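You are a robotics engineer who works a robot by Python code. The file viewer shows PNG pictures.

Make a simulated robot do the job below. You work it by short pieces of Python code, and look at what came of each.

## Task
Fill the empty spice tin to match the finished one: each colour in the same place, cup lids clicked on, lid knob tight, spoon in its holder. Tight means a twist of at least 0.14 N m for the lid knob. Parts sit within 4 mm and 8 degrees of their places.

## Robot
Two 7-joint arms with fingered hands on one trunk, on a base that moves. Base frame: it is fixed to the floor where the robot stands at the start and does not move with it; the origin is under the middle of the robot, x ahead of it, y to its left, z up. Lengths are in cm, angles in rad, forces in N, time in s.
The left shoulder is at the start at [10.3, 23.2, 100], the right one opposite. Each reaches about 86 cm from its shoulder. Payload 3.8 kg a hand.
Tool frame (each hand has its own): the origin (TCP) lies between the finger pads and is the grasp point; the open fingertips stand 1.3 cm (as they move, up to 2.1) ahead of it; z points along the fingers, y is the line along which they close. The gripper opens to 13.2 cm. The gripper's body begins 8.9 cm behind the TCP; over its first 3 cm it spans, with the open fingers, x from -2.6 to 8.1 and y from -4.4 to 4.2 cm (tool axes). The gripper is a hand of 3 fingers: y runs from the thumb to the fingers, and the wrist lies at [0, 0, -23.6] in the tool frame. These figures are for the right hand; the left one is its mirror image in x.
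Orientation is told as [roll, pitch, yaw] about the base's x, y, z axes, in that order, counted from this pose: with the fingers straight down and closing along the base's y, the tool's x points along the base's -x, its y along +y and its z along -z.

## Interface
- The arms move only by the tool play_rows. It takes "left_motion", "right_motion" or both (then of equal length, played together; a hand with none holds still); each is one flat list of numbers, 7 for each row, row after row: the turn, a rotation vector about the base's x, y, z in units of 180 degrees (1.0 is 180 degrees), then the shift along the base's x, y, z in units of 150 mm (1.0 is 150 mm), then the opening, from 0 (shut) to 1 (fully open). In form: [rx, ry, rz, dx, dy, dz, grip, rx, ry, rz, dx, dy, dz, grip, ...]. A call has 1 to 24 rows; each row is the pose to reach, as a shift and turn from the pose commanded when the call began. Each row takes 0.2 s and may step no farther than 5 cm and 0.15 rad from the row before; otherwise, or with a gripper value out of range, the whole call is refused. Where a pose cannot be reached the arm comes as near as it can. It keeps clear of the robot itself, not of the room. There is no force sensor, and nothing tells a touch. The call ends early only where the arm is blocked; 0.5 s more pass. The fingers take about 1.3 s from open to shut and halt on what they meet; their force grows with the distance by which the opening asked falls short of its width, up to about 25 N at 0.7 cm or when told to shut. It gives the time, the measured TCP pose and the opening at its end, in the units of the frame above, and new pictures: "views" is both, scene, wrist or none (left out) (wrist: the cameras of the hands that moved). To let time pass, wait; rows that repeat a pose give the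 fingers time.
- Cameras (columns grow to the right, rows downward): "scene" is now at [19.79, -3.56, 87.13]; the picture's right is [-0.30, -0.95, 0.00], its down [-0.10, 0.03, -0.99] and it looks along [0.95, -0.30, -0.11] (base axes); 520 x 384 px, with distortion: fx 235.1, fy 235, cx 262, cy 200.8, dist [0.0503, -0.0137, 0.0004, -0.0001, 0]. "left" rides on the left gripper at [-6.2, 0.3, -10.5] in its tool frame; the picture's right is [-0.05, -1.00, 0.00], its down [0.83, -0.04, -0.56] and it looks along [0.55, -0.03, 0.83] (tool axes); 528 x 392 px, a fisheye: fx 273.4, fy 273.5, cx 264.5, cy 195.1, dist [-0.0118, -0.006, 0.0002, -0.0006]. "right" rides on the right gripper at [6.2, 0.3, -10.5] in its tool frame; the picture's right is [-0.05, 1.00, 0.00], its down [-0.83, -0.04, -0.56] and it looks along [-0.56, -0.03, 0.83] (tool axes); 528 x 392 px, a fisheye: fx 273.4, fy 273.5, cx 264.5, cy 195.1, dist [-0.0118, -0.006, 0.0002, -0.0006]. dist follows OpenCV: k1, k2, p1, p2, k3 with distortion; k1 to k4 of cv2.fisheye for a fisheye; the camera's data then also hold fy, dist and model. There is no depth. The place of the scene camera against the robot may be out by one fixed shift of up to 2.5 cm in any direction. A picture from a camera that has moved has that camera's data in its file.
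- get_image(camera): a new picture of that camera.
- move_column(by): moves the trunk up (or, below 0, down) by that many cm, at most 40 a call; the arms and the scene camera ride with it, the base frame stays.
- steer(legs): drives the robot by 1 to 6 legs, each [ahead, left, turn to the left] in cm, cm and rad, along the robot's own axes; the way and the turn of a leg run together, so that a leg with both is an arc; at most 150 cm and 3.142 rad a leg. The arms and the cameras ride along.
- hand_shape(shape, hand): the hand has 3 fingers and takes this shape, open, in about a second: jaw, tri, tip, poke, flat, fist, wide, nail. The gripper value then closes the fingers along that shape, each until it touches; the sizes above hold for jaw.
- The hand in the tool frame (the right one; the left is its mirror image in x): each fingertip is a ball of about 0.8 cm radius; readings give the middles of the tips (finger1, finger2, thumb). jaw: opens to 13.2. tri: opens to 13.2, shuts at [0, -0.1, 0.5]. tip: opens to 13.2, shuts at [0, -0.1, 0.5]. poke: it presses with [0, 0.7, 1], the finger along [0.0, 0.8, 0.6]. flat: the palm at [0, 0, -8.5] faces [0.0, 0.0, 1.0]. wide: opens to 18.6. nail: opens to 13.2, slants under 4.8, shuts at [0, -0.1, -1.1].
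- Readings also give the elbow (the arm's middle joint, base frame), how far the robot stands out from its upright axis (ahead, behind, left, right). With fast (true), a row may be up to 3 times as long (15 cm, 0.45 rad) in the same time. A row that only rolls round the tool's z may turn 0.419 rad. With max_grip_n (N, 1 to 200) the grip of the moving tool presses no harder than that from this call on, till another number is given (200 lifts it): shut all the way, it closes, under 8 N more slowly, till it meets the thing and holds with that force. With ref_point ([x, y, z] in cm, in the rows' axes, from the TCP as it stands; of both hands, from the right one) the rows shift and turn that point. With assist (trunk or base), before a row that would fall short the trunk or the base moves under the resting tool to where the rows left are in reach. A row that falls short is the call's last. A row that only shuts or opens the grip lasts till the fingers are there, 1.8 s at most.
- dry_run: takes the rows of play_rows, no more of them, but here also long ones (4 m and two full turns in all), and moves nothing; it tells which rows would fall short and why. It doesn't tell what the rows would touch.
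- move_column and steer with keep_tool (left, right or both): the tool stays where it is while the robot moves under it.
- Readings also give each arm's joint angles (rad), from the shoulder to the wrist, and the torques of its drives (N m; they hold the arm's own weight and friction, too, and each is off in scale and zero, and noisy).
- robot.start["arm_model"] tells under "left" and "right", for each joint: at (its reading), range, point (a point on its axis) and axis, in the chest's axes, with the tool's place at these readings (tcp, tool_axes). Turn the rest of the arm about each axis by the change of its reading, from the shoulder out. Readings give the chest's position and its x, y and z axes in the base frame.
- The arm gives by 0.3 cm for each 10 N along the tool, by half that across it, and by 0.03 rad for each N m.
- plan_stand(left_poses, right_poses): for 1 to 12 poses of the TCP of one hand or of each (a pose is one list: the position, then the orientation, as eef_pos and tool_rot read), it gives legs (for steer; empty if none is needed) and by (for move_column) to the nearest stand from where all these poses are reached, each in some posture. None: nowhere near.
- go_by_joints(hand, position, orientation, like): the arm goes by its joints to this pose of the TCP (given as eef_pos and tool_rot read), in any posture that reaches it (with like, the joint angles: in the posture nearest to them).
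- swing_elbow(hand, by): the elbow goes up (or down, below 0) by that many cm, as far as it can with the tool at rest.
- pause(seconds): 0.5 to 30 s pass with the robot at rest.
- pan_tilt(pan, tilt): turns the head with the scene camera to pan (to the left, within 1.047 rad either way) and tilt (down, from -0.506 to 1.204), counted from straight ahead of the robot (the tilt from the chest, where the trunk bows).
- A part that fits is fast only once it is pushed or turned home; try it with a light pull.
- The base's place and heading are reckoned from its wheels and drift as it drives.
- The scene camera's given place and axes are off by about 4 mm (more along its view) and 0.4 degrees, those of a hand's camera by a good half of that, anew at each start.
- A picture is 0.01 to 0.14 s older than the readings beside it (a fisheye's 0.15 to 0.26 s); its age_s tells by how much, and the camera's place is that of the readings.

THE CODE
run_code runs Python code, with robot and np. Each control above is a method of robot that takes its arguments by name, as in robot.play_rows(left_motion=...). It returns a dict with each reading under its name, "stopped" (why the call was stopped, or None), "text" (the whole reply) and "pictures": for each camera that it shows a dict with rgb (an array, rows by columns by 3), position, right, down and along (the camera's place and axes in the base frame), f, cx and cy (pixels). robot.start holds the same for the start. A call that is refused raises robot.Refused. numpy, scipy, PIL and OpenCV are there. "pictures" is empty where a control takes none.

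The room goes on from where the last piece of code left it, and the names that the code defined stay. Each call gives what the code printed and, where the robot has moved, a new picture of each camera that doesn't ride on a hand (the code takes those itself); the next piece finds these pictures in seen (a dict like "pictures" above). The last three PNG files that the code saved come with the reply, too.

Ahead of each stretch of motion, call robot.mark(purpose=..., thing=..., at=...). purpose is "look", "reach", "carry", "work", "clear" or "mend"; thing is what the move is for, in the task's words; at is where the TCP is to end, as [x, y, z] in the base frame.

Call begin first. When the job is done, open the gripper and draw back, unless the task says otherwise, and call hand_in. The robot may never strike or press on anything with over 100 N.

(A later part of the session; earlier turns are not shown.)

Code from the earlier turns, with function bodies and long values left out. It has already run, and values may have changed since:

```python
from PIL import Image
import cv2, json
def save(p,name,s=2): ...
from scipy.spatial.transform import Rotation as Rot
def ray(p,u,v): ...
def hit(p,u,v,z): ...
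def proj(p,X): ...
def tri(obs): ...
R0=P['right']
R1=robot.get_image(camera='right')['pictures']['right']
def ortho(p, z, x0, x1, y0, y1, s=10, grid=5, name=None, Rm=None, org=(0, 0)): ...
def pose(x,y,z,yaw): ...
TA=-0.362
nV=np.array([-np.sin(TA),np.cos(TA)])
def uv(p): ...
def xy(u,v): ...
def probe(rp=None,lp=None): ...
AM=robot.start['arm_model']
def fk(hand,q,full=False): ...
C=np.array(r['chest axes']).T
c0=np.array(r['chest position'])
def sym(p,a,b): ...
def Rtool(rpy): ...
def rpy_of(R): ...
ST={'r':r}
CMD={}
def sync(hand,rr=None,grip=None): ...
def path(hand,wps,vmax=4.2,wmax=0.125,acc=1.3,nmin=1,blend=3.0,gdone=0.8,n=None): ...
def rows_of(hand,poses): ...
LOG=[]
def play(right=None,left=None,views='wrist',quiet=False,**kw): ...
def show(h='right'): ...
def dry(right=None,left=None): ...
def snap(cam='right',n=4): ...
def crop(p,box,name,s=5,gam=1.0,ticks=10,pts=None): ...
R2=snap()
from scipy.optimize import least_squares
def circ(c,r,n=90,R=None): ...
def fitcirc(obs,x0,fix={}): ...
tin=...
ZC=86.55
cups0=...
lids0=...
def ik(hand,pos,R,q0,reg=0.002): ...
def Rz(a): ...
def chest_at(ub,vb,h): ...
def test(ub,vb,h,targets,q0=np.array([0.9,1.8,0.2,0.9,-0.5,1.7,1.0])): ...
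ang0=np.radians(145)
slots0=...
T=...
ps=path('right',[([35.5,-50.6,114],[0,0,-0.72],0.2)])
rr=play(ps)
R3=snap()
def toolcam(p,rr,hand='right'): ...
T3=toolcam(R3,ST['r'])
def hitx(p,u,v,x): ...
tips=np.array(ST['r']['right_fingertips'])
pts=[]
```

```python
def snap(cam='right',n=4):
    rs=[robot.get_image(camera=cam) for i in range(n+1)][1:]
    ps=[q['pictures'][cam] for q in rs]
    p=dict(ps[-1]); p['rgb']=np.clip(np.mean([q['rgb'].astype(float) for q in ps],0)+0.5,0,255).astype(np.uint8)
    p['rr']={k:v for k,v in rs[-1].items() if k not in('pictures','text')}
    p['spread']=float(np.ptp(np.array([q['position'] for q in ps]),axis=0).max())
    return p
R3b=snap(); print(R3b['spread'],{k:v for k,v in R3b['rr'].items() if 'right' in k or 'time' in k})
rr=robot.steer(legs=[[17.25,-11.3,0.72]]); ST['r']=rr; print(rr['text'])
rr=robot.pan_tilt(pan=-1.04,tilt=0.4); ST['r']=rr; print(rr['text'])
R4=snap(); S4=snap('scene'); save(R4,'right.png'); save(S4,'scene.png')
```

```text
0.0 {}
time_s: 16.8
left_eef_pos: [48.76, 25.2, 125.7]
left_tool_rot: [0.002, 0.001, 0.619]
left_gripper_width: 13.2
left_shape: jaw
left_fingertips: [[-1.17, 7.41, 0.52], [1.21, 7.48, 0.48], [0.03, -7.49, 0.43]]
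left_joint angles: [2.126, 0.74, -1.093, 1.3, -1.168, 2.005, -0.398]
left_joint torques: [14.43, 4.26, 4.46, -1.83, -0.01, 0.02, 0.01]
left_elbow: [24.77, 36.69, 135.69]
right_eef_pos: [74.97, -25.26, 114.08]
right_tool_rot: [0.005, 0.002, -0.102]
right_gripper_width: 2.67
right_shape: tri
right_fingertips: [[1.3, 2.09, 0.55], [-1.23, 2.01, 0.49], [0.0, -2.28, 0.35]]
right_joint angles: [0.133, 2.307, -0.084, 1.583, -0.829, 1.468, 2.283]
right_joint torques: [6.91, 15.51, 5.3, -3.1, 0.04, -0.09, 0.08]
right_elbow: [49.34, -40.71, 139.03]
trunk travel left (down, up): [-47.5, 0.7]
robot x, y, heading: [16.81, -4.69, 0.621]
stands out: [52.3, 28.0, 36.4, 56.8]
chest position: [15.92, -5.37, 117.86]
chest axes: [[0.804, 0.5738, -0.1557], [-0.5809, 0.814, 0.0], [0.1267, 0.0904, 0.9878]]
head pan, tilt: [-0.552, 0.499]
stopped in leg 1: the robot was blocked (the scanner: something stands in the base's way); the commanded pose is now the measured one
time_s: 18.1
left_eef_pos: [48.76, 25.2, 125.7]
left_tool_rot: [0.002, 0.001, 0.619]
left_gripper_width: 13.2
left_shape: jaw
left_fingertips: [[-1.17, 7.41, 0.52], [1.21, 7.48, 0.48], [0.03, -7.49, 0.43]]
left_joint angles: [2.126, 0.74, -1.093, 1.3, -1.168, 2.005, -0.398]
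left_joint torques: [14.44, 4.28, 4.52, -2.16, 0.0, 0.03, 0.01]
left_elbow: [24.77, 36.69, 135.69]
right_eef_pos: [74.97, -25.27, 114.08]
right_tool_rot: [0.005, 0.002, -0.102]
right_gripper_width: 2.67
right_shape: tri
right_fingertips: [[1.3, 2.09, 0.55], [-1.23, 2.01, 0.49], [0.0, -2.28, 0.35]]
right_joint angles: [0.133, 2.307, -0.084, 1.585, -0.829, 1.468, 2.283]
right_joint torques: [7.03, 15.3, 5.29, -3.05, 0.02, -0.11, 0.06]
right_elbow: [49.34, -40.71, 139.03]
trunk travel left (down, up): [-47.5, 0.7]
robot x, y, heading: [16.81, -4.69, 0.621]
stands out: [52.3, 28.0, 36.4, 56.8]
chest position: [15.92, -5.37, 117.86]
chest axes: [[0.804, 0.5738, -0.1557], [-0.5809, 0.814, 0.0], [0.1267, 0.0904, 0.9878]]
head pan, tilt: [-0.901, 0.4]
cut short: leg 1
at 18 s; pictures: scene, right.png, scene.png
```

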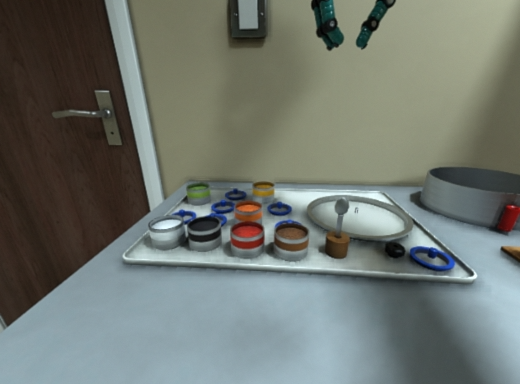

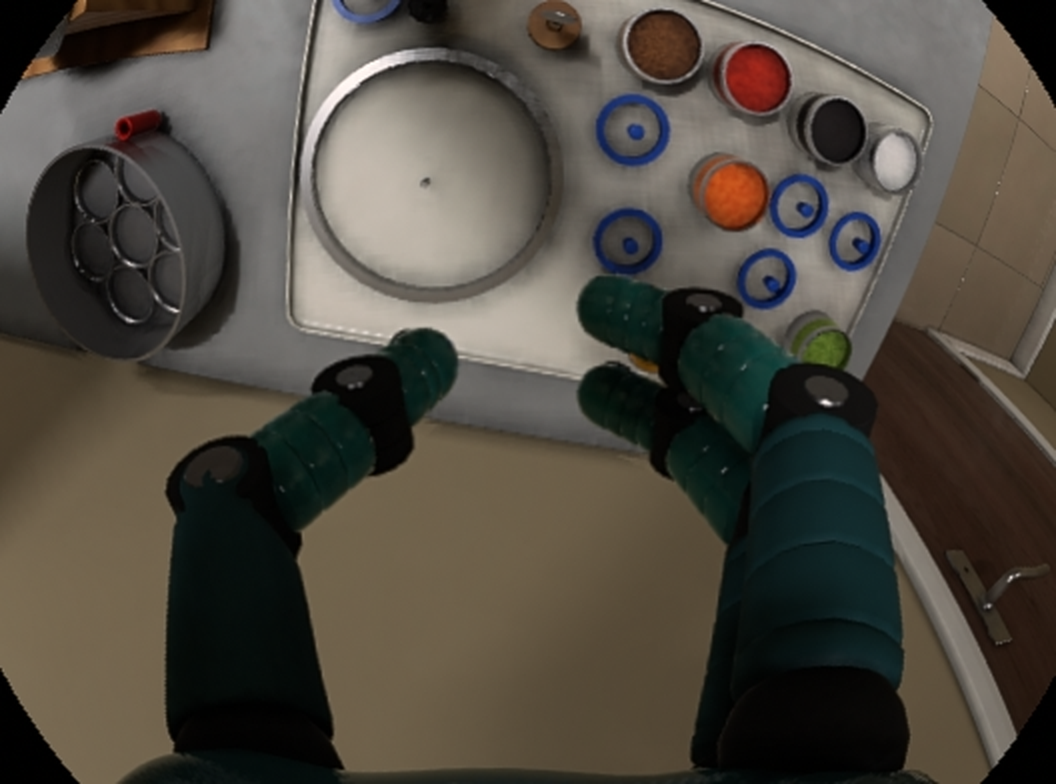

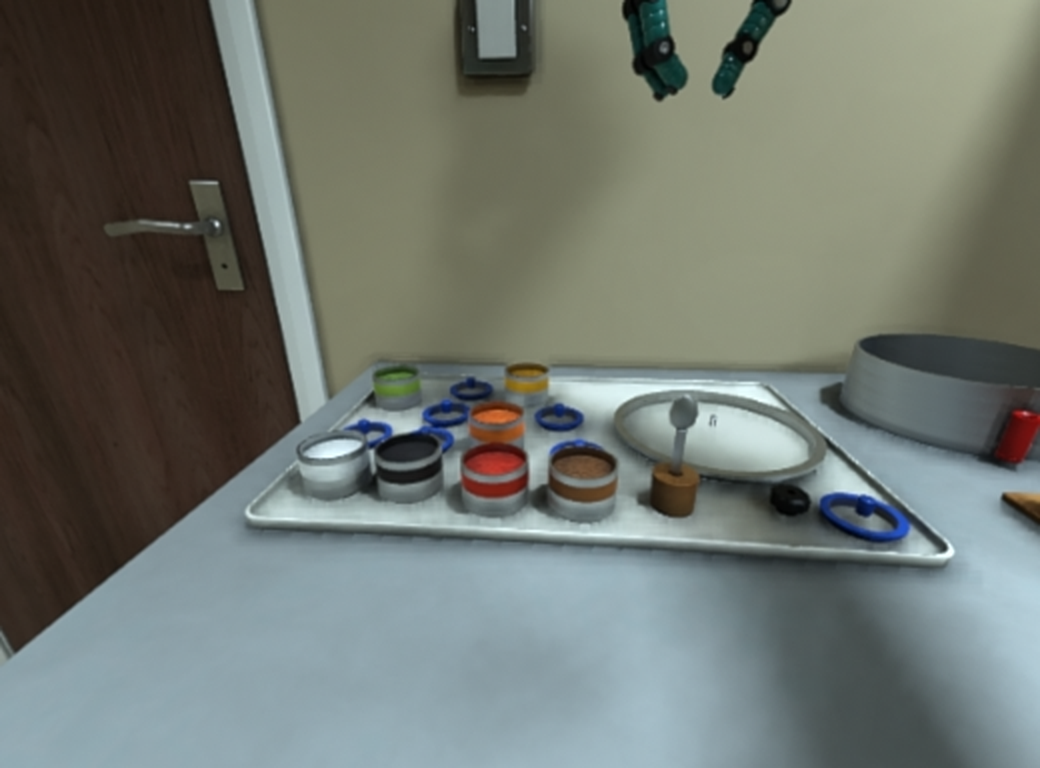

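```python
sync('right',grip=0.2); sync('left')
print(R3['position'],R3b['position'],R3b['along'],R3['along'])
T4=toolcam(R4,ST['r']); np.set_printoptions(precision=4); print(T4['position'],T4['right'],T4['down'],T4['along'])
T0=toolcam(R0,robot.start); print(T0['position'],T0['right'],T0['down'],T0['along'])
T2=toolcam(R2,LOG[0]); print(T2['position'],T2['right'],T2['down'],T2['along']); np.set_printoptions(precision=2)
for k,v in {'brown':(331.5,23),'red':(378,38.5),'black':(418.5,64.5),'white':(447.5,81),'orange':(367.5,97.5),'green':(413,174)}.items(): print(k,hit(R4,*v,ZC),cups0[k])
print(hit(R4,316,64.5,83.2),lids0[1],hit(R4,313.5,120,83.2),lids0[2])
t4,e=fitcirc([(R4,[(13.3,118),(20,88),(50,72.5),(75,90),(92,135),(88,163),(65,179.5),(35,165)])],[72,-62,89.9,9.89],{3:9.89}); print(t4,e)
def reach(p,yaw,via=None):
    w=[(via,[0,0,yaw],None)] if via is not None else []
    return dry(path('right',w+[(p,[0,0,yaw],None)],vmax=8,wmax=0.3,acc=8))
print(reach(slots0['brown'],-0.4,slots0['brown']+[0,0,9]))
print(reach(cups0['green']+[0,0,1.5],0.3,cups0['green']+[0,0,7]))
```

```text
[ 30.95 -46.1  124.71] [ 30.95 -46.1  124.71] [ 0.4  -0.38 -0.83] [ 0.4  -0.38 -0.83]
[  6.3478   0.1891 -10.5265] [-0.0512  0.9986 -0.0024] [-0.8303 -0.0438 -0.5558] [-0.5551 -0.0263  0.8314]
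[  6.1202   0.2339 -10.68  ] [-0.0528  0.9987  0.0002] [-0.8298 -0.0438 -0.5563] [-0.5555 -0.0296  0.831 ]
[  6.3081   0.1775 -10.5786] [-0.0537  0.9986 -0.0016] [-0.8304 -0.0456 -0.5552] [-0.5545 -0.0285  0.8316]
brown [ 67.88 -15.03  86.55] [ 67.35 -15.24  86.55]
red [70.27 -8.39 86.55] [69.78 -8.66 86.55]
black [74.13 -1.65 86.55] [73.66 -1.94 86.55]
white [76.67  4.26 86.55] [76.27  3.99 86.55]
orange [ 79.13 -10.51  86.55] [ 78.58 -10.72  86.55]
green [93.46 -1.28 86.55] [93.53 -1.86 86.55]
[ 74.11 -17.26  83.2 ] [ 74.05 -17.45  83.2 ] [ 83.01 -18.5   83.2 ] [ 83.08 -18.75  83.2 ]
[ 72.82 -61.65  89.68   9.89] [ 0.4  0.5  0.  -0.6 -0.1  0.6  0.2 -1.3]
right hand would fall short: row 7 (row 7: the arm is stretched; short by 2.1 cm and 0.0 rad; the last pose is in reach with the trunk moved by -5.0 cm; with assist the robot looks for a place from which the rows are in reach)
right fingertips at the last pose, as now bent (base frame): [[77.6, -63.4, 87.6], [79.8, -64.3, 87.6], [77.0, -67.9, 87.7]]
right hand would fall short: row 3, 4, 5, 6 (row 3: joint 1, 2 at its end (1 is at the shoulder); short by 0.6 cm and 0.0 rad; the last pose is in reach with the trunk moved by -5.0 cm; with assist the robot looks for a place from which the rows are in reach)
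right fingertips at the last pose, as now bent (base frame): [[91.7, -0.2, 87.6], [94.0, 0.5, 87.6], [94.1, -4.1, 87.7]]
at 18 s; pictures: scene
```

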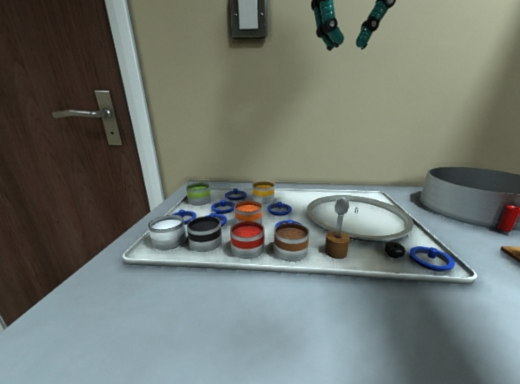

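```python
def chest_model(bx,by,hd,col):
    f=-col/19.15; pitch=0.166+f*(0.583-0.166); x=-1.26+f*6.76; z=117.8+col
    Rb=Rz(hd); return Rb@Rot.from_euler('y',pitch).as_matrix(), np.r_[bx,by,0]+Rb@np.array([x,-0.05,z])
print(chest_model(16.81,-4.69,0.621,0))
def maxreach(Cc,cc,p):
    w=Cc.T@(np.array(p)+[0,0,23.64]-cc); best=99
    for q1 in np.linspace(-1.15,2.2,30):
        q=np.array(AM['right']['at']); q[0]=q1; s=fk('right',q,True)[2][1]
        # keep only shoulder angles that can point the upper arm at the wrist
        a2=Rot.from_rotvec(np.array(AM['right']['axis'][0])*(q1-AM['right']['at'][0])).apply(AM['right']['axis'][1])
        d=w-s
        if abs(a2@d)/np.linalg.norm(d)<0.3: best=min(best,np.linalg.norm(d))
    return best
off=np.array([0.2,0.35,0])
TT={'brown':slots0['brown']+off,'brown+5':slots0['brown']+off+[0,0,5],'white':slots0['white']+off,'white+9':slots0['white']+off+[0,0,9],'green':np.array([93.6,-1.4,88.2]),'green+6':np.array([93.6,-1.4,94]),'lid6':lids0[6]+off+[0,0,1.5]}
print(list(TT))
for dv,dh in [(0,0),(-4,0),(-4,10),(-6,15),(-8,20)]:
  for col in [0,-4,-7,-10,-13]:
    b=np.array([16.81,-4.69])+nV*dv
    Cc,cc=chest_model(b[0],b[1],0.621+np.radians(dh),col)
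    print(dv,dh,col,np.array([maxreach(Cc,cc,p) for p in TT.values()]))
```

```text
(array([[ 0.8 , -0.58,  0.13],
       [ 0.57,  0.81,  0.1 ],
       [-0.17,  0.  ,  0.99]]), array([ 15.81,  -5.46, 117.8 ]))
['brown', 'brown+5', 'white', 'white+9', 'green', 'green+6', 'lid6']
0 0 0 [62.44 62.17 60.29 60.09 64.39 64.   63.61]
0 0 -4 [61.91 61.98 59.89 60.32 62.6  62.58 61.68]
0 0 -7 [61.73 62.05 59.8  60.7  61.45 61.71 60.42]
0 0 -10 [61.73 62.31 59.89 61.24 60.46 61.03 59.33]
0 0 -13 [61.92 62.75 60.16 61.89 59.66 60.53 58.42]
-4 0 0 [61.07 60.77 58.57 58.35 67.01 66.63 65.78]
-4 0 -4 [60.44 60.5  58.08 58.52 65.2  65.18 63.83]
-4 0 -7 [60.2  60.51 57.94 58.87 64.04 64.29 62.55]
-4 0 -10 [60.14 60.72 57.99 59.4  63.03 63.57 61.43]
-4 0 -13 [60.28 61.12 58.22 60.07 62.2  63.03 60.49]
-4 10 0 [60.7  60.43 58.52 58.31 63.3  62.92 62.38]
-4 10 -4 [60.41 60.48 58.34 58.74 61.61 61.6  60.57]
-4 10 -7 [60.4  60.72 58.42 59.25 60.53 60.82 59.42]
-4 10 -10 [60.55 61.12 58.66 59.91 59.63 60.22 58.43]
-4 10 -13 [60.87 61.65 59.06 60.72 58.92 59.8  57.64]
-6 15 0 [60.05 59.77 57.86 57.61 62.9  62.52 61.93]
-6 15 -4 [59.87 59.93 57.79 58.15 61.28 61.27 60.21]
-6 15 -7 [59.93 60.23 57.94 58.75 60.25 60.54 59.12]
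-6 15 -10 [60.16 60.7  58.27 59.49 59.41 60.   58.2 ]
-6 15 -13 [60.55 61.31 58.75 60.4  58.75 59.64 57.47]
-8 20 0 [59.55 59.25 57.35 57.07 62.61 62.23 61.61]
-8 20 -4 [59.47 59.51 57.39 57.72 61.06 61.06 59.98]
-8 20 -7 [59.62 59.9  57.63 58.4  60.1  60.4  58.96]
-8 20 -10 [59.93 60.44 58.04 59.24 59.32 59.91 58.12]
-8 20 -13 [60.4  61.14 58.61 60.24 58.72 59.62 57.47]
at 18 s; pictures: none, as the robot has not moved
```

```python
robot.mark(purpose='reach',thing='cup lid for the yellow cup',at=[83,-18.5,84.7])
rr=robot.steer(legs=[[-5.05,-2.25,0.227]]); ST['r']=rr; print(rr['stopped'],rr['robot x, y, heading'],rr['head pan, tilt'])
if not rr['stopped']:
    rr=robot.move_column(by=-7); ST['r']=rr; print(rr['text'])
    sync('right',grip=0.2); sync('left')
R5=snap(); S5=snap('scene'); save(R5,'right.png'); save(S5,'scene.png'); print(S5['position'],S5['along'],R5['position'])
```

```text
None [14.27, -9.71, 0.846] [-0.901, 0.4]
time_s: 21.3
left_eef_pos: [38.88, 26.33, 118.95]
left_tool_rot: [-0.003, 0.001, 0.842]
left_gripper_width: 13.2
left_shape: jaw
left_fingertips: [[-1.17, 7.41, 0.52], [1.21, 7.48, 0.48], [0.03, -7.49, 0.43]]
left_joint angles: [2.396, 0.852, -1.086, 1.47, -1.082, 2.012, -0.243]
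left_joint torques: [13.13, 2.63, 4.66, -2.05, -0.04, -0.03, 0.0]
left_elbow: [14.38, 36.1, 128.36]
right_eef_pos: [75.8, -16.84, 107.21]
right_tool_rot: [0.005, 0.0, 0.126]
right_gripper_width: 2.67
right_shape: tri
right_fingertips: [[1.3, 2.09, 0.55], [-1.23, 2.01, 0.49], [0.0, -2.28, 0.35]]
right_joint angles: [0.658, 2.562, -0.557, 1.735, -0.639, 1.339, 2.121]
right_joint torques: [4.95, 14.05, 3.73, -3.49, -0.07, -0.13, 0.07]
right_elbow: [51.59, -33.8, 135.47]
trunk travel left (down, up): [-40.5, 7.7]
robot x, y, heading: [14.26, -9.73, 0.848]
stands out: [52.2, 28.0, 37.9, 56.1]
chest position: [16.55, -7.53, 110.46]
chest axes: [[0.6098, 0.6881, -0.3934], [-0.7484, 0.6632, 0.0], [0.2609, 0.2944, 0.9194]]
head pan, tilt: [-0.901, 0.4]
[32.62 -3.12 96.45] [ 0.92 -0.05 -0.39] [ 69.55 -17.41 117.84]
at 21 s; pictures: scene, right.png, scene.png
```

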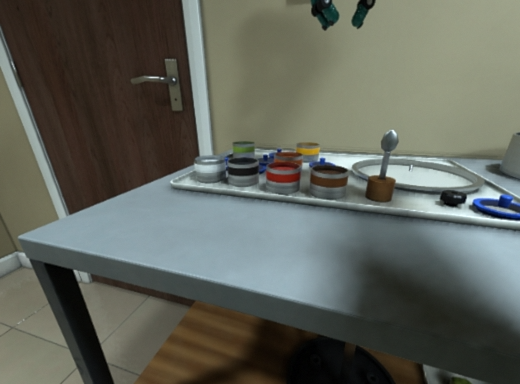

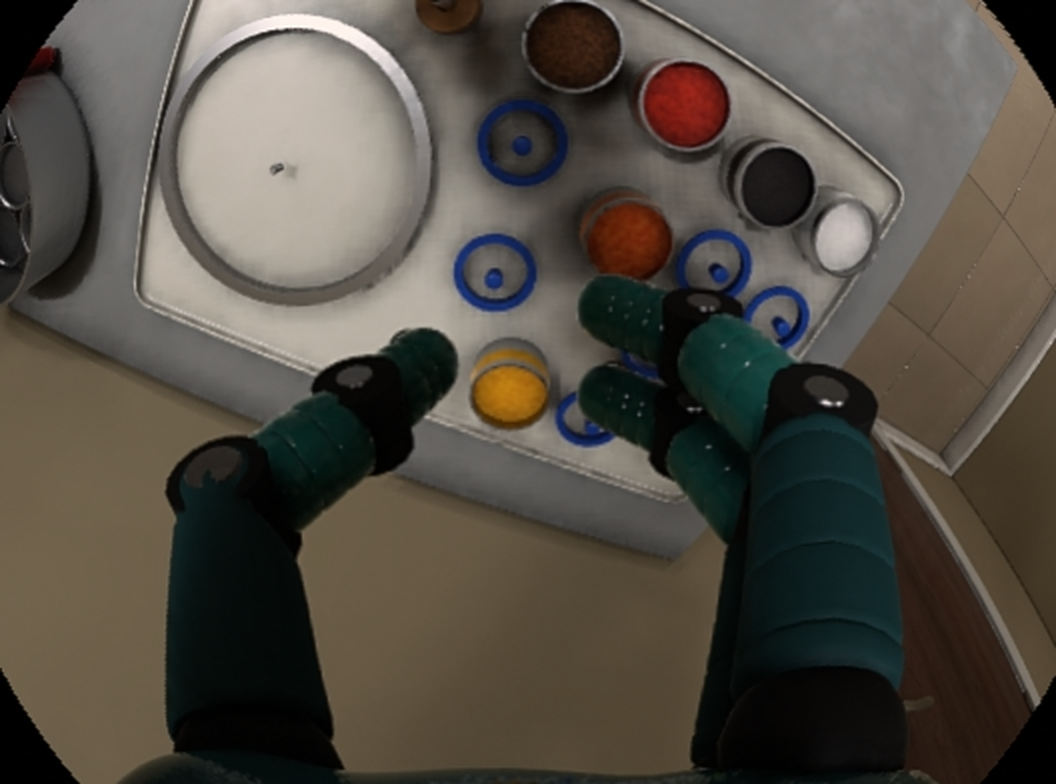

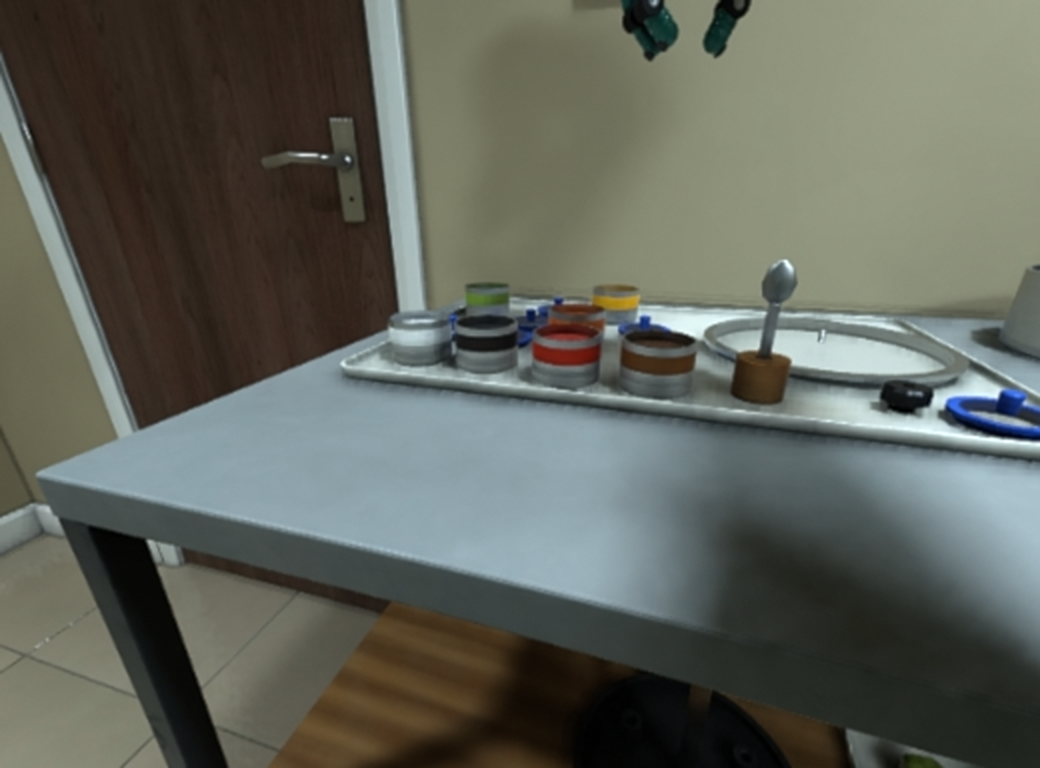

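```python
print(reach(slots0['brown']+off,-0.4,slots0['brown']+off+[0,0,6]))
print(reach(np.array([93.6,-1.4,88.2]),0.3,np.array([93.6,-1.4,94])))
crop(R5,(205,35,335,225),'c1.png',6,0.8)
crop(S5,(300,120,520,230),'c2.png',6,0.8)
crop(S4,(260,170,470,290),'c3.png',6,0.8)
```

```text
every row is in reach
right fingertips at the last pose, as now bent (base frame): [[77.8, -63.0, 87.4], [80.0, -64.0, 87.4], [77.2, -67.6, 87.5]]
every row is in reach
right fingertips at the last pose, as now bent (base frame): [[91.8, 0.3, 87.6], [94.0, 1.0, 87.6], [94.2, -3.6, 87.7]]
at 21 s; pictures: scene, c1.png, c2.png, c3.png
```

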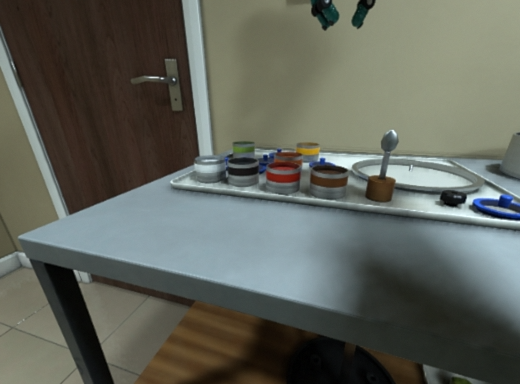

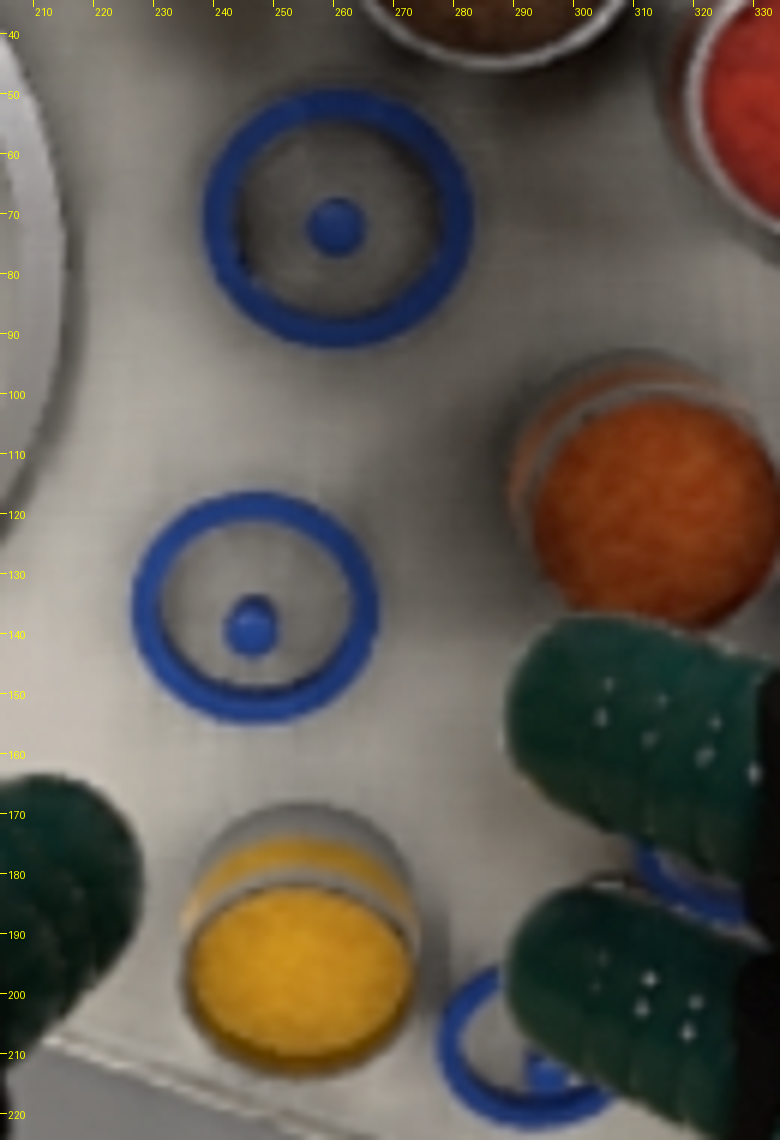

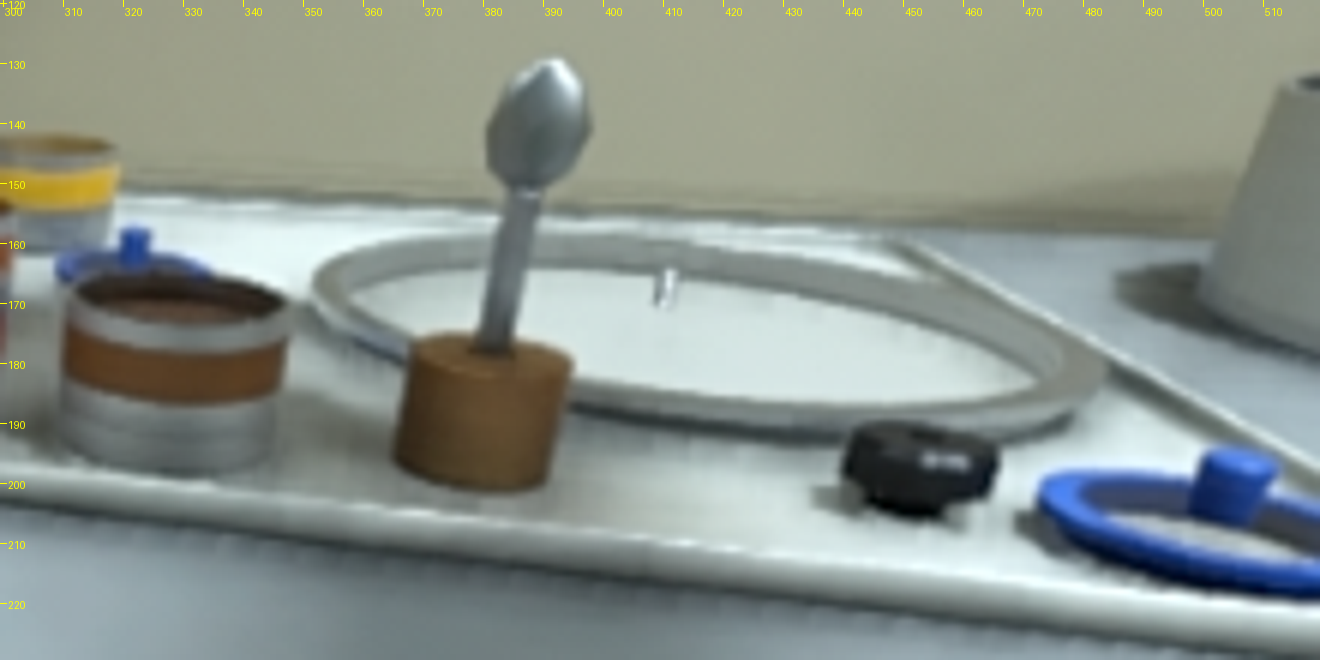

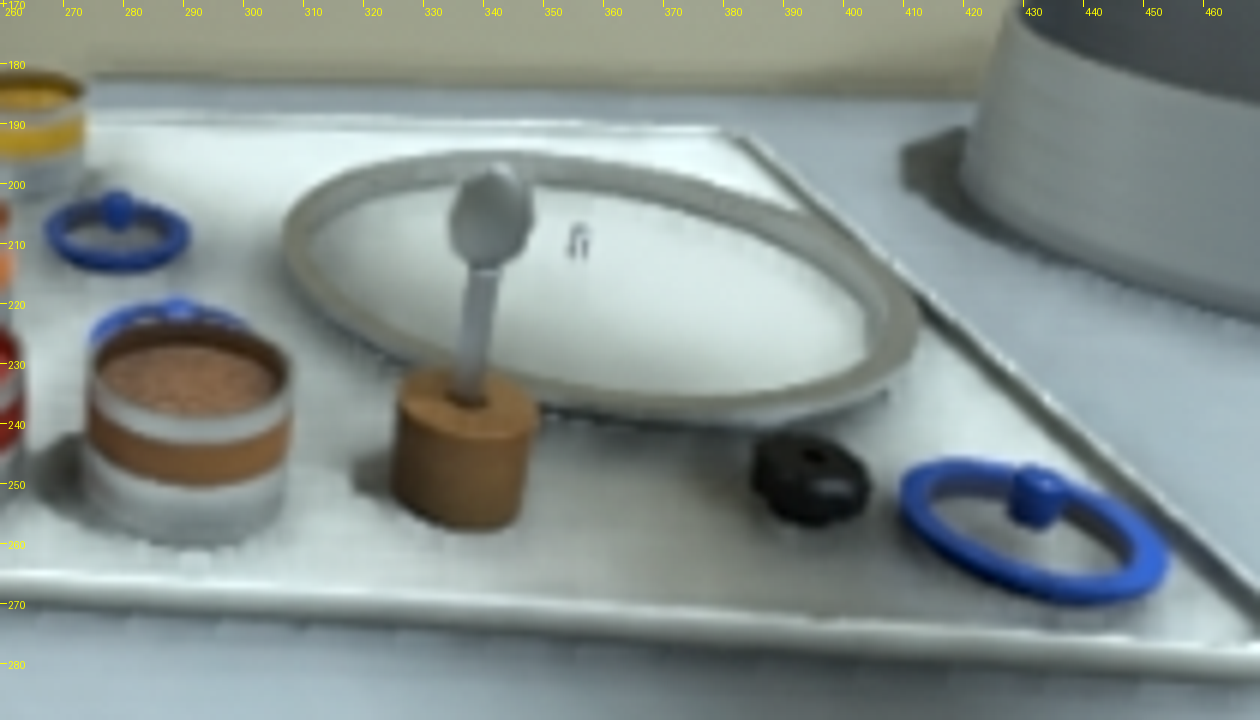

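```python
from scipy.ndimage import map_coordinates, gaussian_filter, binary_dilation
def feats(p):
    if 'lin' not in p:
        a=p['rgb'].astype(float); p['lin']=a
        r_,g_,b_=a[...,0],a[...,1],a[...,2]
        p['blue']=b_-0.5*(r_+g_)
        teal=((g_-r_)>np.maximum(7,0.3*g_))&(b_>0.6*g_)&(b_<1.45*g_)
        p['teal']=binary_dilation(cv2.morphologyEx(teal.astype(np.uint8),cv2.MORPH_OPEN,np.ones((4,4),np.uint8))>0,iterations=3)
    return p
def sample(a,q):
    if a.ndim==2: return map_coordinates(a,[q[...,1],q[...,0]],order=3,mode='nearest')
    return np.stack([sample(a[...,k],q) for k in range(a.shape[2])],-1)
def tiltR(a,b): return Rot.from_rotvec([a,b,0]).as_matrix()
def curve(p,c,spec,th,R=None):
    """spec: (r,[z offsets],'out'|'in'); silhouette of a short cylinder (or of its hole); returns pixels and outward normals"""
    r_,zs,mode=spec[:3]; R=np.eye(3) if R is None else R
    L=np.stack([np.cos(th),np.sin(th),0*th],1); Tg=np.stack([-np.sin(th),np.cos(th),0*th],1)
    qs=[proj(p,c+(r_*L+[0,0,z])@R.T) for z in zs]
    t=proj(p,c+(r_*L+0.01*Tg+[0,0,zs[0]])@R.T)-qs[0]; n=np.stack([t[:,1],-t[:,0]],1); n/=np.linalg.norm(n,axis=1)[:,None]
    o=proj(p,c+((r_+.01)*L+[0,0,zs[0]])@R.T)-qs[0]; n*=np.sign((o*n).sum(1))[:,None]
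    q=qs[0].copy()
    for q2 in qs[1:]:
        s=((q2-q)*n).sum(1); m=s>0 if mode=='out' else s<0; q[m]=q2[m]
    return q,n
def edges(p,q,n,feat,w):
    feats(p); s=np.arange(-w-0.5,w+0.51,0.25); Q=q[:,None]+n[:,None]*s[None,:,None]
    if feat in('blue-','blue+'):
        v=sample(p['blue'],Q); g=(v[:,4:]-v[:,:-4])*(-1 if feat=='blue-' else 1); thr=6
    elif feat in('lum-','lum+'):
        v=sample(p['lin'].mean(2),Q); g=(v[:,4:]-v[:,:-4])*(-1 if feat=='lum-' else 1); thr=4
    elif callable(feat):
        v=sample(feat(p['lin']),Q); g=(v[:,4:]-v[:,:-4]); thr=4
    else:
        v=sample(p['lin'],Q); g=np.linalg.norm(v[:,4:]-v[:,:-4],axis=2); thr=7
    s2=s[2:-2]; i=g.argmax(1); k=np.arange(len(q)); ok=(g[k,i]>thr)&(i>0)&(i<len(s2)-1)
    i=np.clip(i,1,len(s2)-2); a,b,c=g[k,i-1],g[k,i],g[k,i+1]; d=0.5*(a-c)/np.minimum(a-2*b+c,-1e-6)
    e=q+n*(s2[i]+0.25*np.clip(d,-1,1))[:,None]
    H_,W_=p['teal'].shape; ok&=(e[:,0]>2)&(e[:,0]<W_-3)&(e[:,1]>2)&(e[:,1]<H_-3)
    ei=np.clip(np.round(e).astype(int),0,[W_-1,H_-1]); ok&=~p['teal'][ei[:,1],ei[:,0]]
    if 'mask' in p: ok&=~p['mask'][ei[:,1],ei[:,0]]
    return e,ok
def efit(pics,model,x0,free,ws=(5,3,2,1.5),n=90,verbose=True):
    """model(x,i)->(c,R,[spec(r,zs,mode,feat[,(a0,a1)])])"""
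    x=np.array(x0,float); free=list(free)
    for w in ws:
        E=[]
        for i,p in enumerate(pics):
            c,R,specs=model(x,i)
            for j,sp in enumerate(specs):
                th=np.linspace(0,2*np.pi,n,endpoint=False) if len(sp)<5 or sp[4] is None else np.linspace(*sp[4],n//2)
                q,nn=curve(p,c,sp,th,R); e,ok=edges(p,q,nn,sp[3],w); E.append((i,j,th[ok],e[ok]))
        def res(v):
            y=x.copy(); y[free]=v; o=[]
            for i,j,th,e in E:
                if len(th)==0: continue
                c,R,specs=model(y,i); q,nn=curve(pics[i],c,specs[j],th,R); o.append(((e-q)*nn).sum(1))
            return np.concatenate(o)
        s=least_squares(res,x[free],loss='cauchy',f_scale=max(0.3,w/5),x_scale=1.0,diff_step=None); x[free]=s.x
    info=dict(n=len(s.fun),med=float(np.median(np.abs(s.fun))),E=E,model=model,x=x.copy(),pics=pics)
    if verbose: print('  fit',x,'n',info['n'],'med %.2f'%info['med'])
    return x,info
def overlay(infos,i,name,s=5,box=None,gam=0.8):
    pts=[]; 
    for info in infos:
        p=info['pics'][i]; c,R,specs=info['model'](info['x'],i)
        for sp in specs: pts.append((curve(p,c,sp,np.linspace(0,2*np.pi,60),R)[0],'lime'))
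        for ii,j,th,e in info['E']:
            if ii==i and len(e): pts.append((e,'red'))
    A=np.concatenate([q for q,_ in pts])
    if box is None: box=(max(0,int(A[:,0].min())-15),max(0,int(A[:,1].min())-15),min(p['rgb'].shape[1],int(A[:,0].max())+15),min(p['rgb'].shape[0],int(A[:,1].max())+15))
    s=int(max(2,min(s,1100//(box[2]-box[0]),1000//(box[3]-box[1]))))
    return crop(p,box,name,s,gam,10 if s>3 else 20,pts)
# lid: x=[cx,cy,ztop,ro,ri,knob r,knob h]
def lidm(x,i): return x[:3],None,[(x[3],[0,-0.25],'out','blue-'),(x[4],[0,-0.7],'in','blue+'),(x[5],[0.0,x[6]],'out','blue-')]
I=[]
for uvp in [(260.7,71),(247,135.5),(357,131.5)]:
    c=hit(R5,*uvp,83.3); x,inf=efit([R5],lidm,[*c,2.85,2.15,0.6,1.2],[0,1,3,4,5,6]); I.append(inf)
overlay(I,0,'c1.png',6)
```

```text
fit [ 74.23 -17.33  83.3    2.81   2.23   0.51   1.34] n 270 med 0.14
  fit [ 83.25 -18.59  83.3    2.79   2.25   0.34   1.63] n 270 med 0.17
  fit [81.39 -3.37 83.3   2.79  2.24  0.38  1.53] n 224 med 0.15
at 21 s; pictures: c1.png
```

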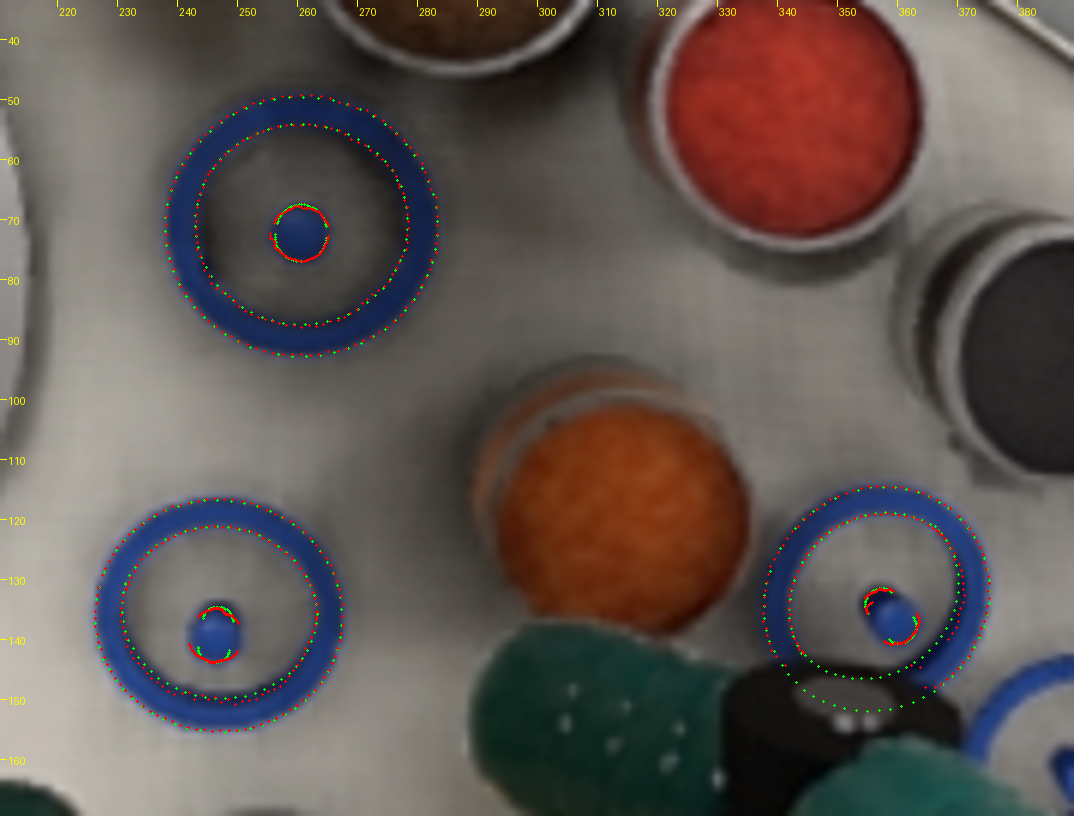

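```python
robot.mark(purpose='reach',thing='cup lid for the yellow cup',at=[83.2,-18.6,84.8])
rr=play(path('right',[([83.2,-18.6,90.5],[0,0,0.1],0.2)]))
R6=snap(); save(R6,'right.png'); S6=snap('scene'); crop(S6,(240,90,380,190),'c2.png',7)
T6=toolcam(R6,rr); print(T6['position'],R6['position'],R6['spread'])
x,inf=efit([R6],lidm,[83.25,-18.59,83.3,2.8,2.24,0.55,1.25],[0,1,2],ws=(10,6,3,2,1.5))
x,inf=efit([R6],lidm,x,[0,1,2,4,5,6],ws=(2,1.5))
x2,inf2=efit([R5,R6],lidm,x,[0,1,2,3,4],ws=(3,2,1.5))
overlay([inf],0,'c1.png',8)
```

```text
t 23.4 right pos [83.16, -18.55, 90.59] err [-0.04  0.05  0.09] rot [0.0, 0.008, 0.099] w 2.67 
  tips [[1.3, 2.09, 0.55], [-1.23, 2.01, 0.49], [0.0, -2.28, 0.35]] elbow [61.5, -36.73, 123.68] 
  q [0.597, 2.086, -0.592, 1.627, -1.063, 1.199, 2.25] tau [5.39, 18.72, 6.33, -2.47, -0.08, -0.06, 0.11]
[  6.31   0.12 -10.44] [ 76.95 -19.05 101.08] 0.0
  fit [ 83.19 -18.63  83.44   2.8    2.24   0.55   1.25] n 212 med 0.20
  fit [ 83.17 -18.63  83.48   2.8    2.21   0.48   1.44] n 239 med 0.14
  fit [ 83.21 -18.62  83.37   2.81   2.24   0.48   1.44] n 494 med 0.23
at 23 s; pictures: scene, right.png, c2.png, c1.png
```

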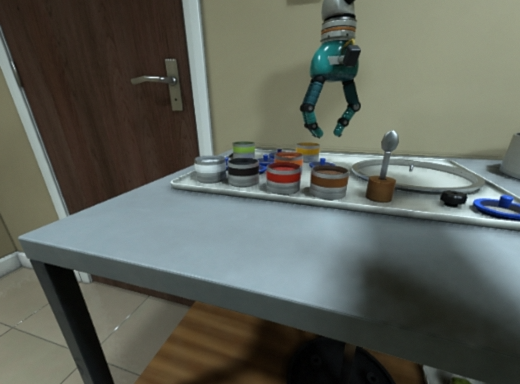

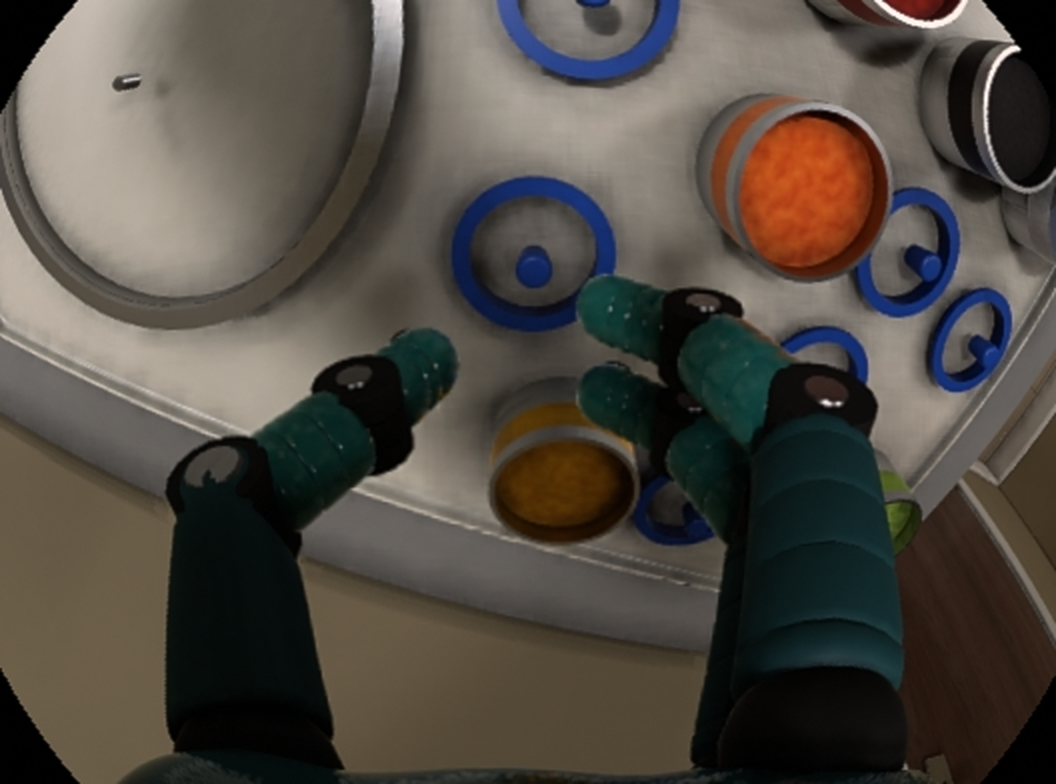

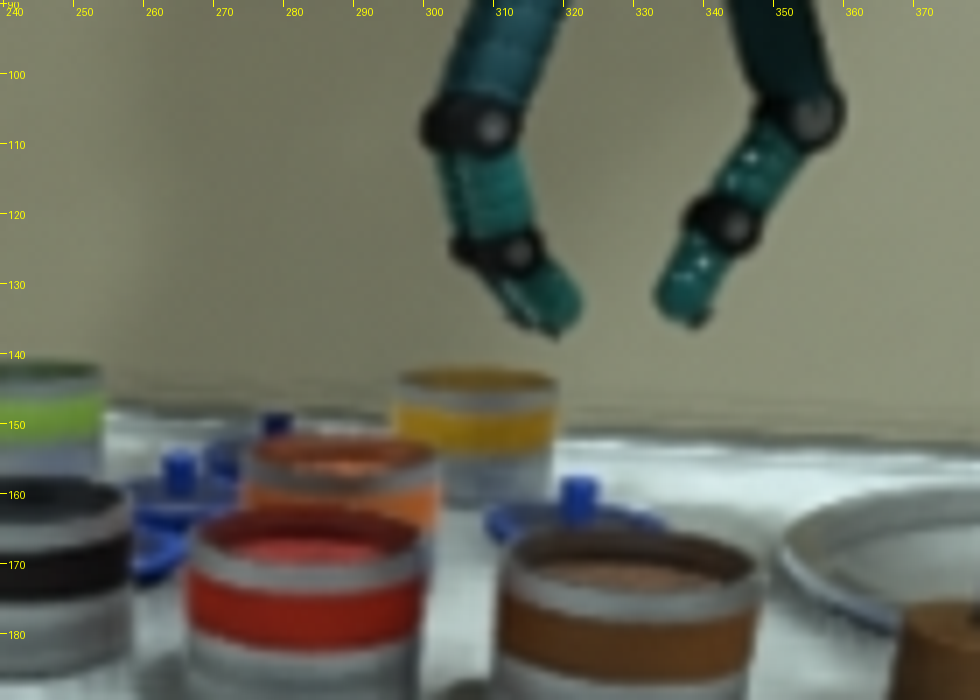

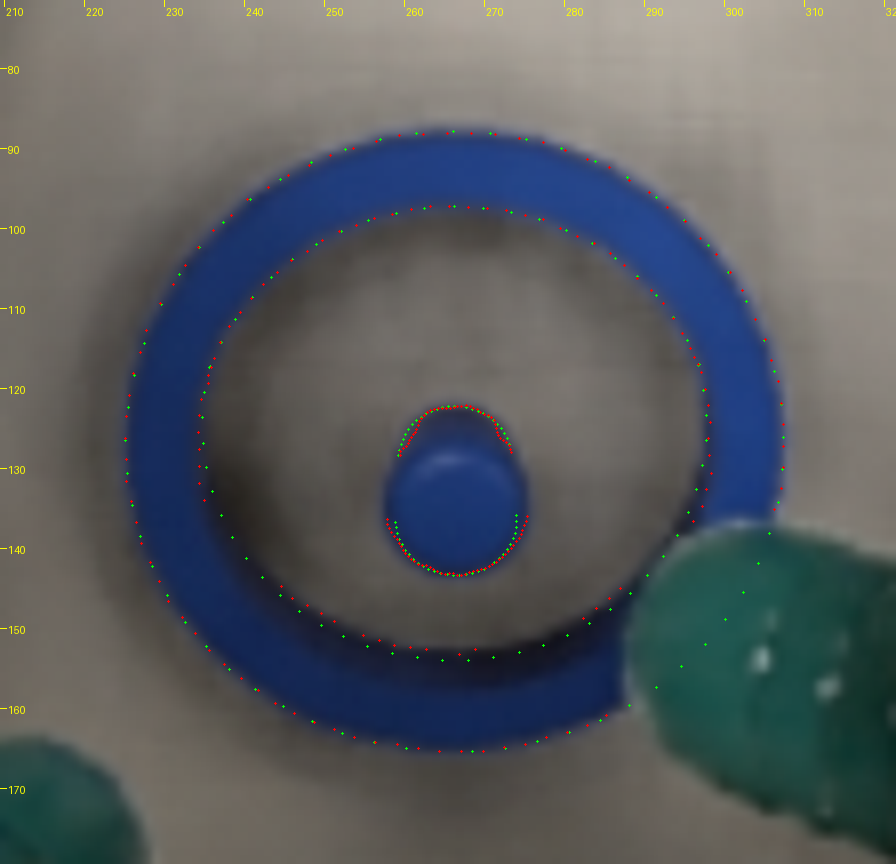

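```python
Ms=[np.stack([T[k] for k in('right','down','along')],1) for T in (T0,T2,T3,T4,T6,toolcam(R5,LOG[-2]) if False else T0)]
Mc=Rot.from_matrix(np.array(Ms)).mean().as_matrix(); print(np.array2string(Mc.T,precision=4))
CAMP=np.array([6.2,0.3,-10.5])
def nomcam(p,pos=None):
    q=dict(p); q['position']=CAMP if pos is None else pos; q['right'],q['down'],q['along']=Mc.T; return q
def ball(T,t,r,a0=0,a1=2*np.pi,n=40):
    d=t-T['position']; D=np.linalg.norm(d); d/=D; a=T['right']-d*(d@T['right']); a/=np.linalg.norm(a); b=np.cross(d,a)
    th=np.linspace(a0,a1,n); rr_=r/np.sqrt(1-(r/D)**2)
    return proj(T,t+rr_*(np.cos(th)[:,None]*a+np.sin(th)[:,None]*b))
tipsO=np.array([[1.2,7.42,0.53],[-1.2,7.42,0.53],[0,-7.5,0.42]]); tipsS=np.array([[1.2,2.05,0.52],[-1.2,2.05,0.52],[0,-2.28,0.37]])
N=nomcam(R6); crop(R6,(180,120,350,230),'c1.png',7,0.6,10,[(ball(N,t,0.8),'red') for t in tipsS])
N=nomcam(R1); a=crop(R1,(70,150,150,220),None,7,0.6,10,[(ball(N,t,0.8),'red') for t in tipsO]); b=crop(R1,(375,125,455,225),None,7,0.6,10,[(ball(N,t,0.8),'red') for t in tipsO])
im=Image.new('RGB',(a.width+b.width,b.height)); im.paste(a,(0,0)); im.paste(b,(a.width,0)); im.save('c2.png')
```

```text
[[-0.0528  0.9986 -0.0007]
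 [-0.8299 -0.0443 -0.5561]
 [-0.5553 -0.0288  0.8311]]
at 23 s; pictures: c1.png, c2.png
```

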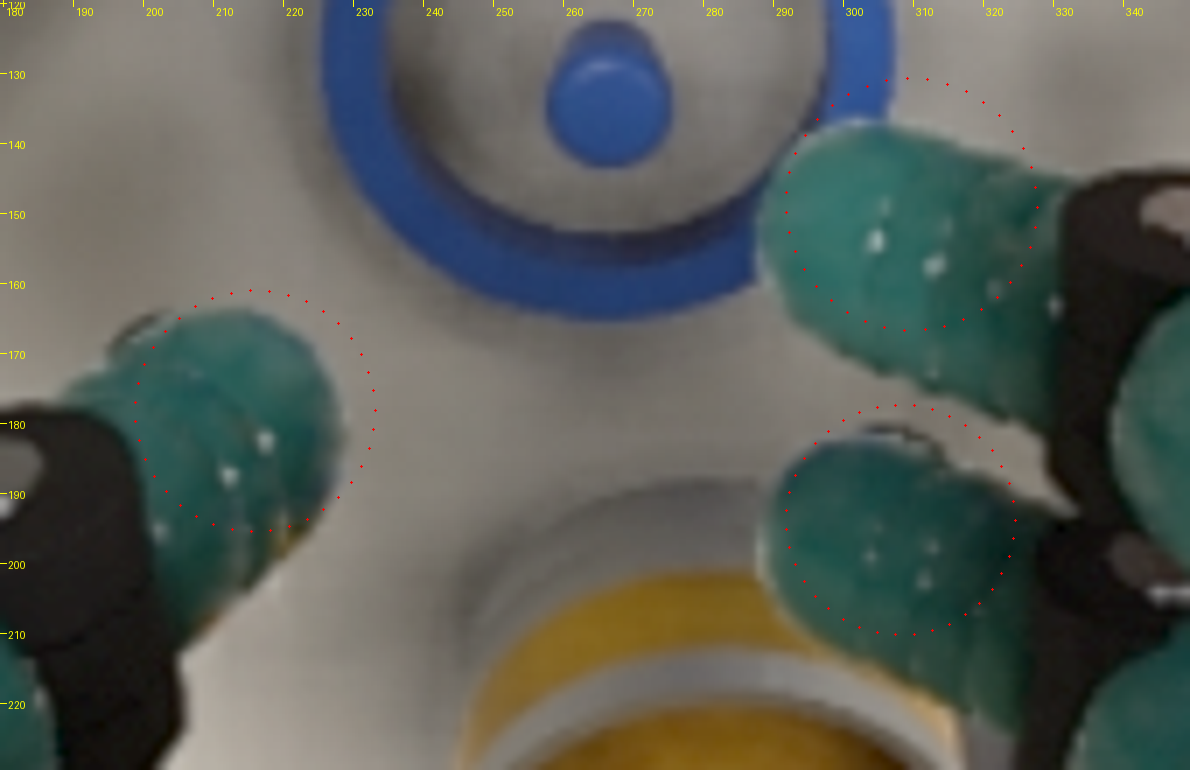

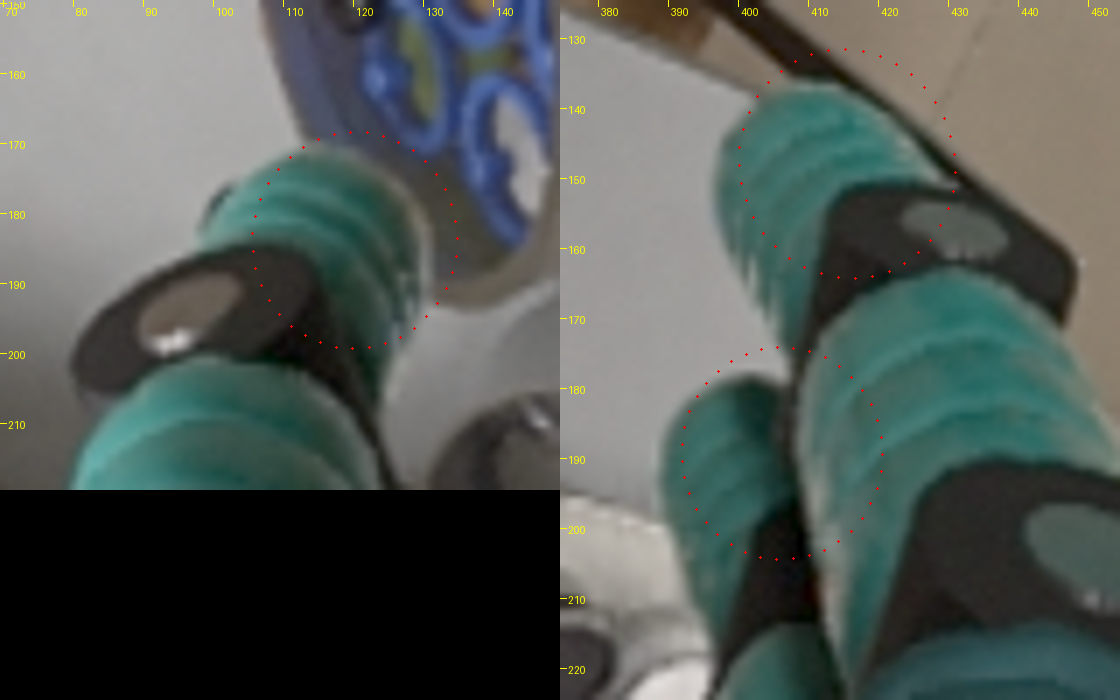

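```python
CAMC=np.array([6.31,0.50,-10.43])
def cal(p,pos=None):
    """camera placed from the commanded TCP, the measured orientation and the corrected mount"""
    q={k:v for k,v in p.items()}; Rt=np.stack([p['right'],p['down'],p['along']],1)@Mc.T
    pos=CMD['right']['p'] if pos is None else np.array(pos)
    q['raw']=p['position']; q['tcp']=pos.copy(); q['Rt']=Rt; q['position']=pos+Rt@CAMC
    q['tcp_cam']=p['position']-Rt@np.array([6.27,0.24,-10.54]); return q
C6=cal(R6); C5=cal(R5,[75.8,-16.84,107.21]); print(C6['tcp_cam'],C5['tcp_cam'],rpy_of(C6['Rt']))
x,inf=efit([C6],lidm,[83.2,-18.4,83.4,2.8,2.21,0.5,1.4],[0,1,2],ws=(6,3,2,1.5))
x2,inf2=efit([C5,C6],lidm,x,[0,1,2,3,4],ws=(3,2,1.5))
crop(R6,(235,180,330,280),'c1.png',10,0.6)
crop(R6,(340,40,455,150),'c2.png',9,0.7)
```

```text
[ 83.14 -18.68  90.5 ] [ 75.77 -16.81 107.29] [-0.    0.01  0.1 ]
  fit [ 83.17 -18.3   83.37   2.8    2.21   0.5    1.4 ] n 240 med 0.17
  fit [ 83.23 -18.31  83.21   2.82   2.24   0.5    1.4 ] n 494 med 0.34
at 23 s; pictures: c1.png, c2.png
```

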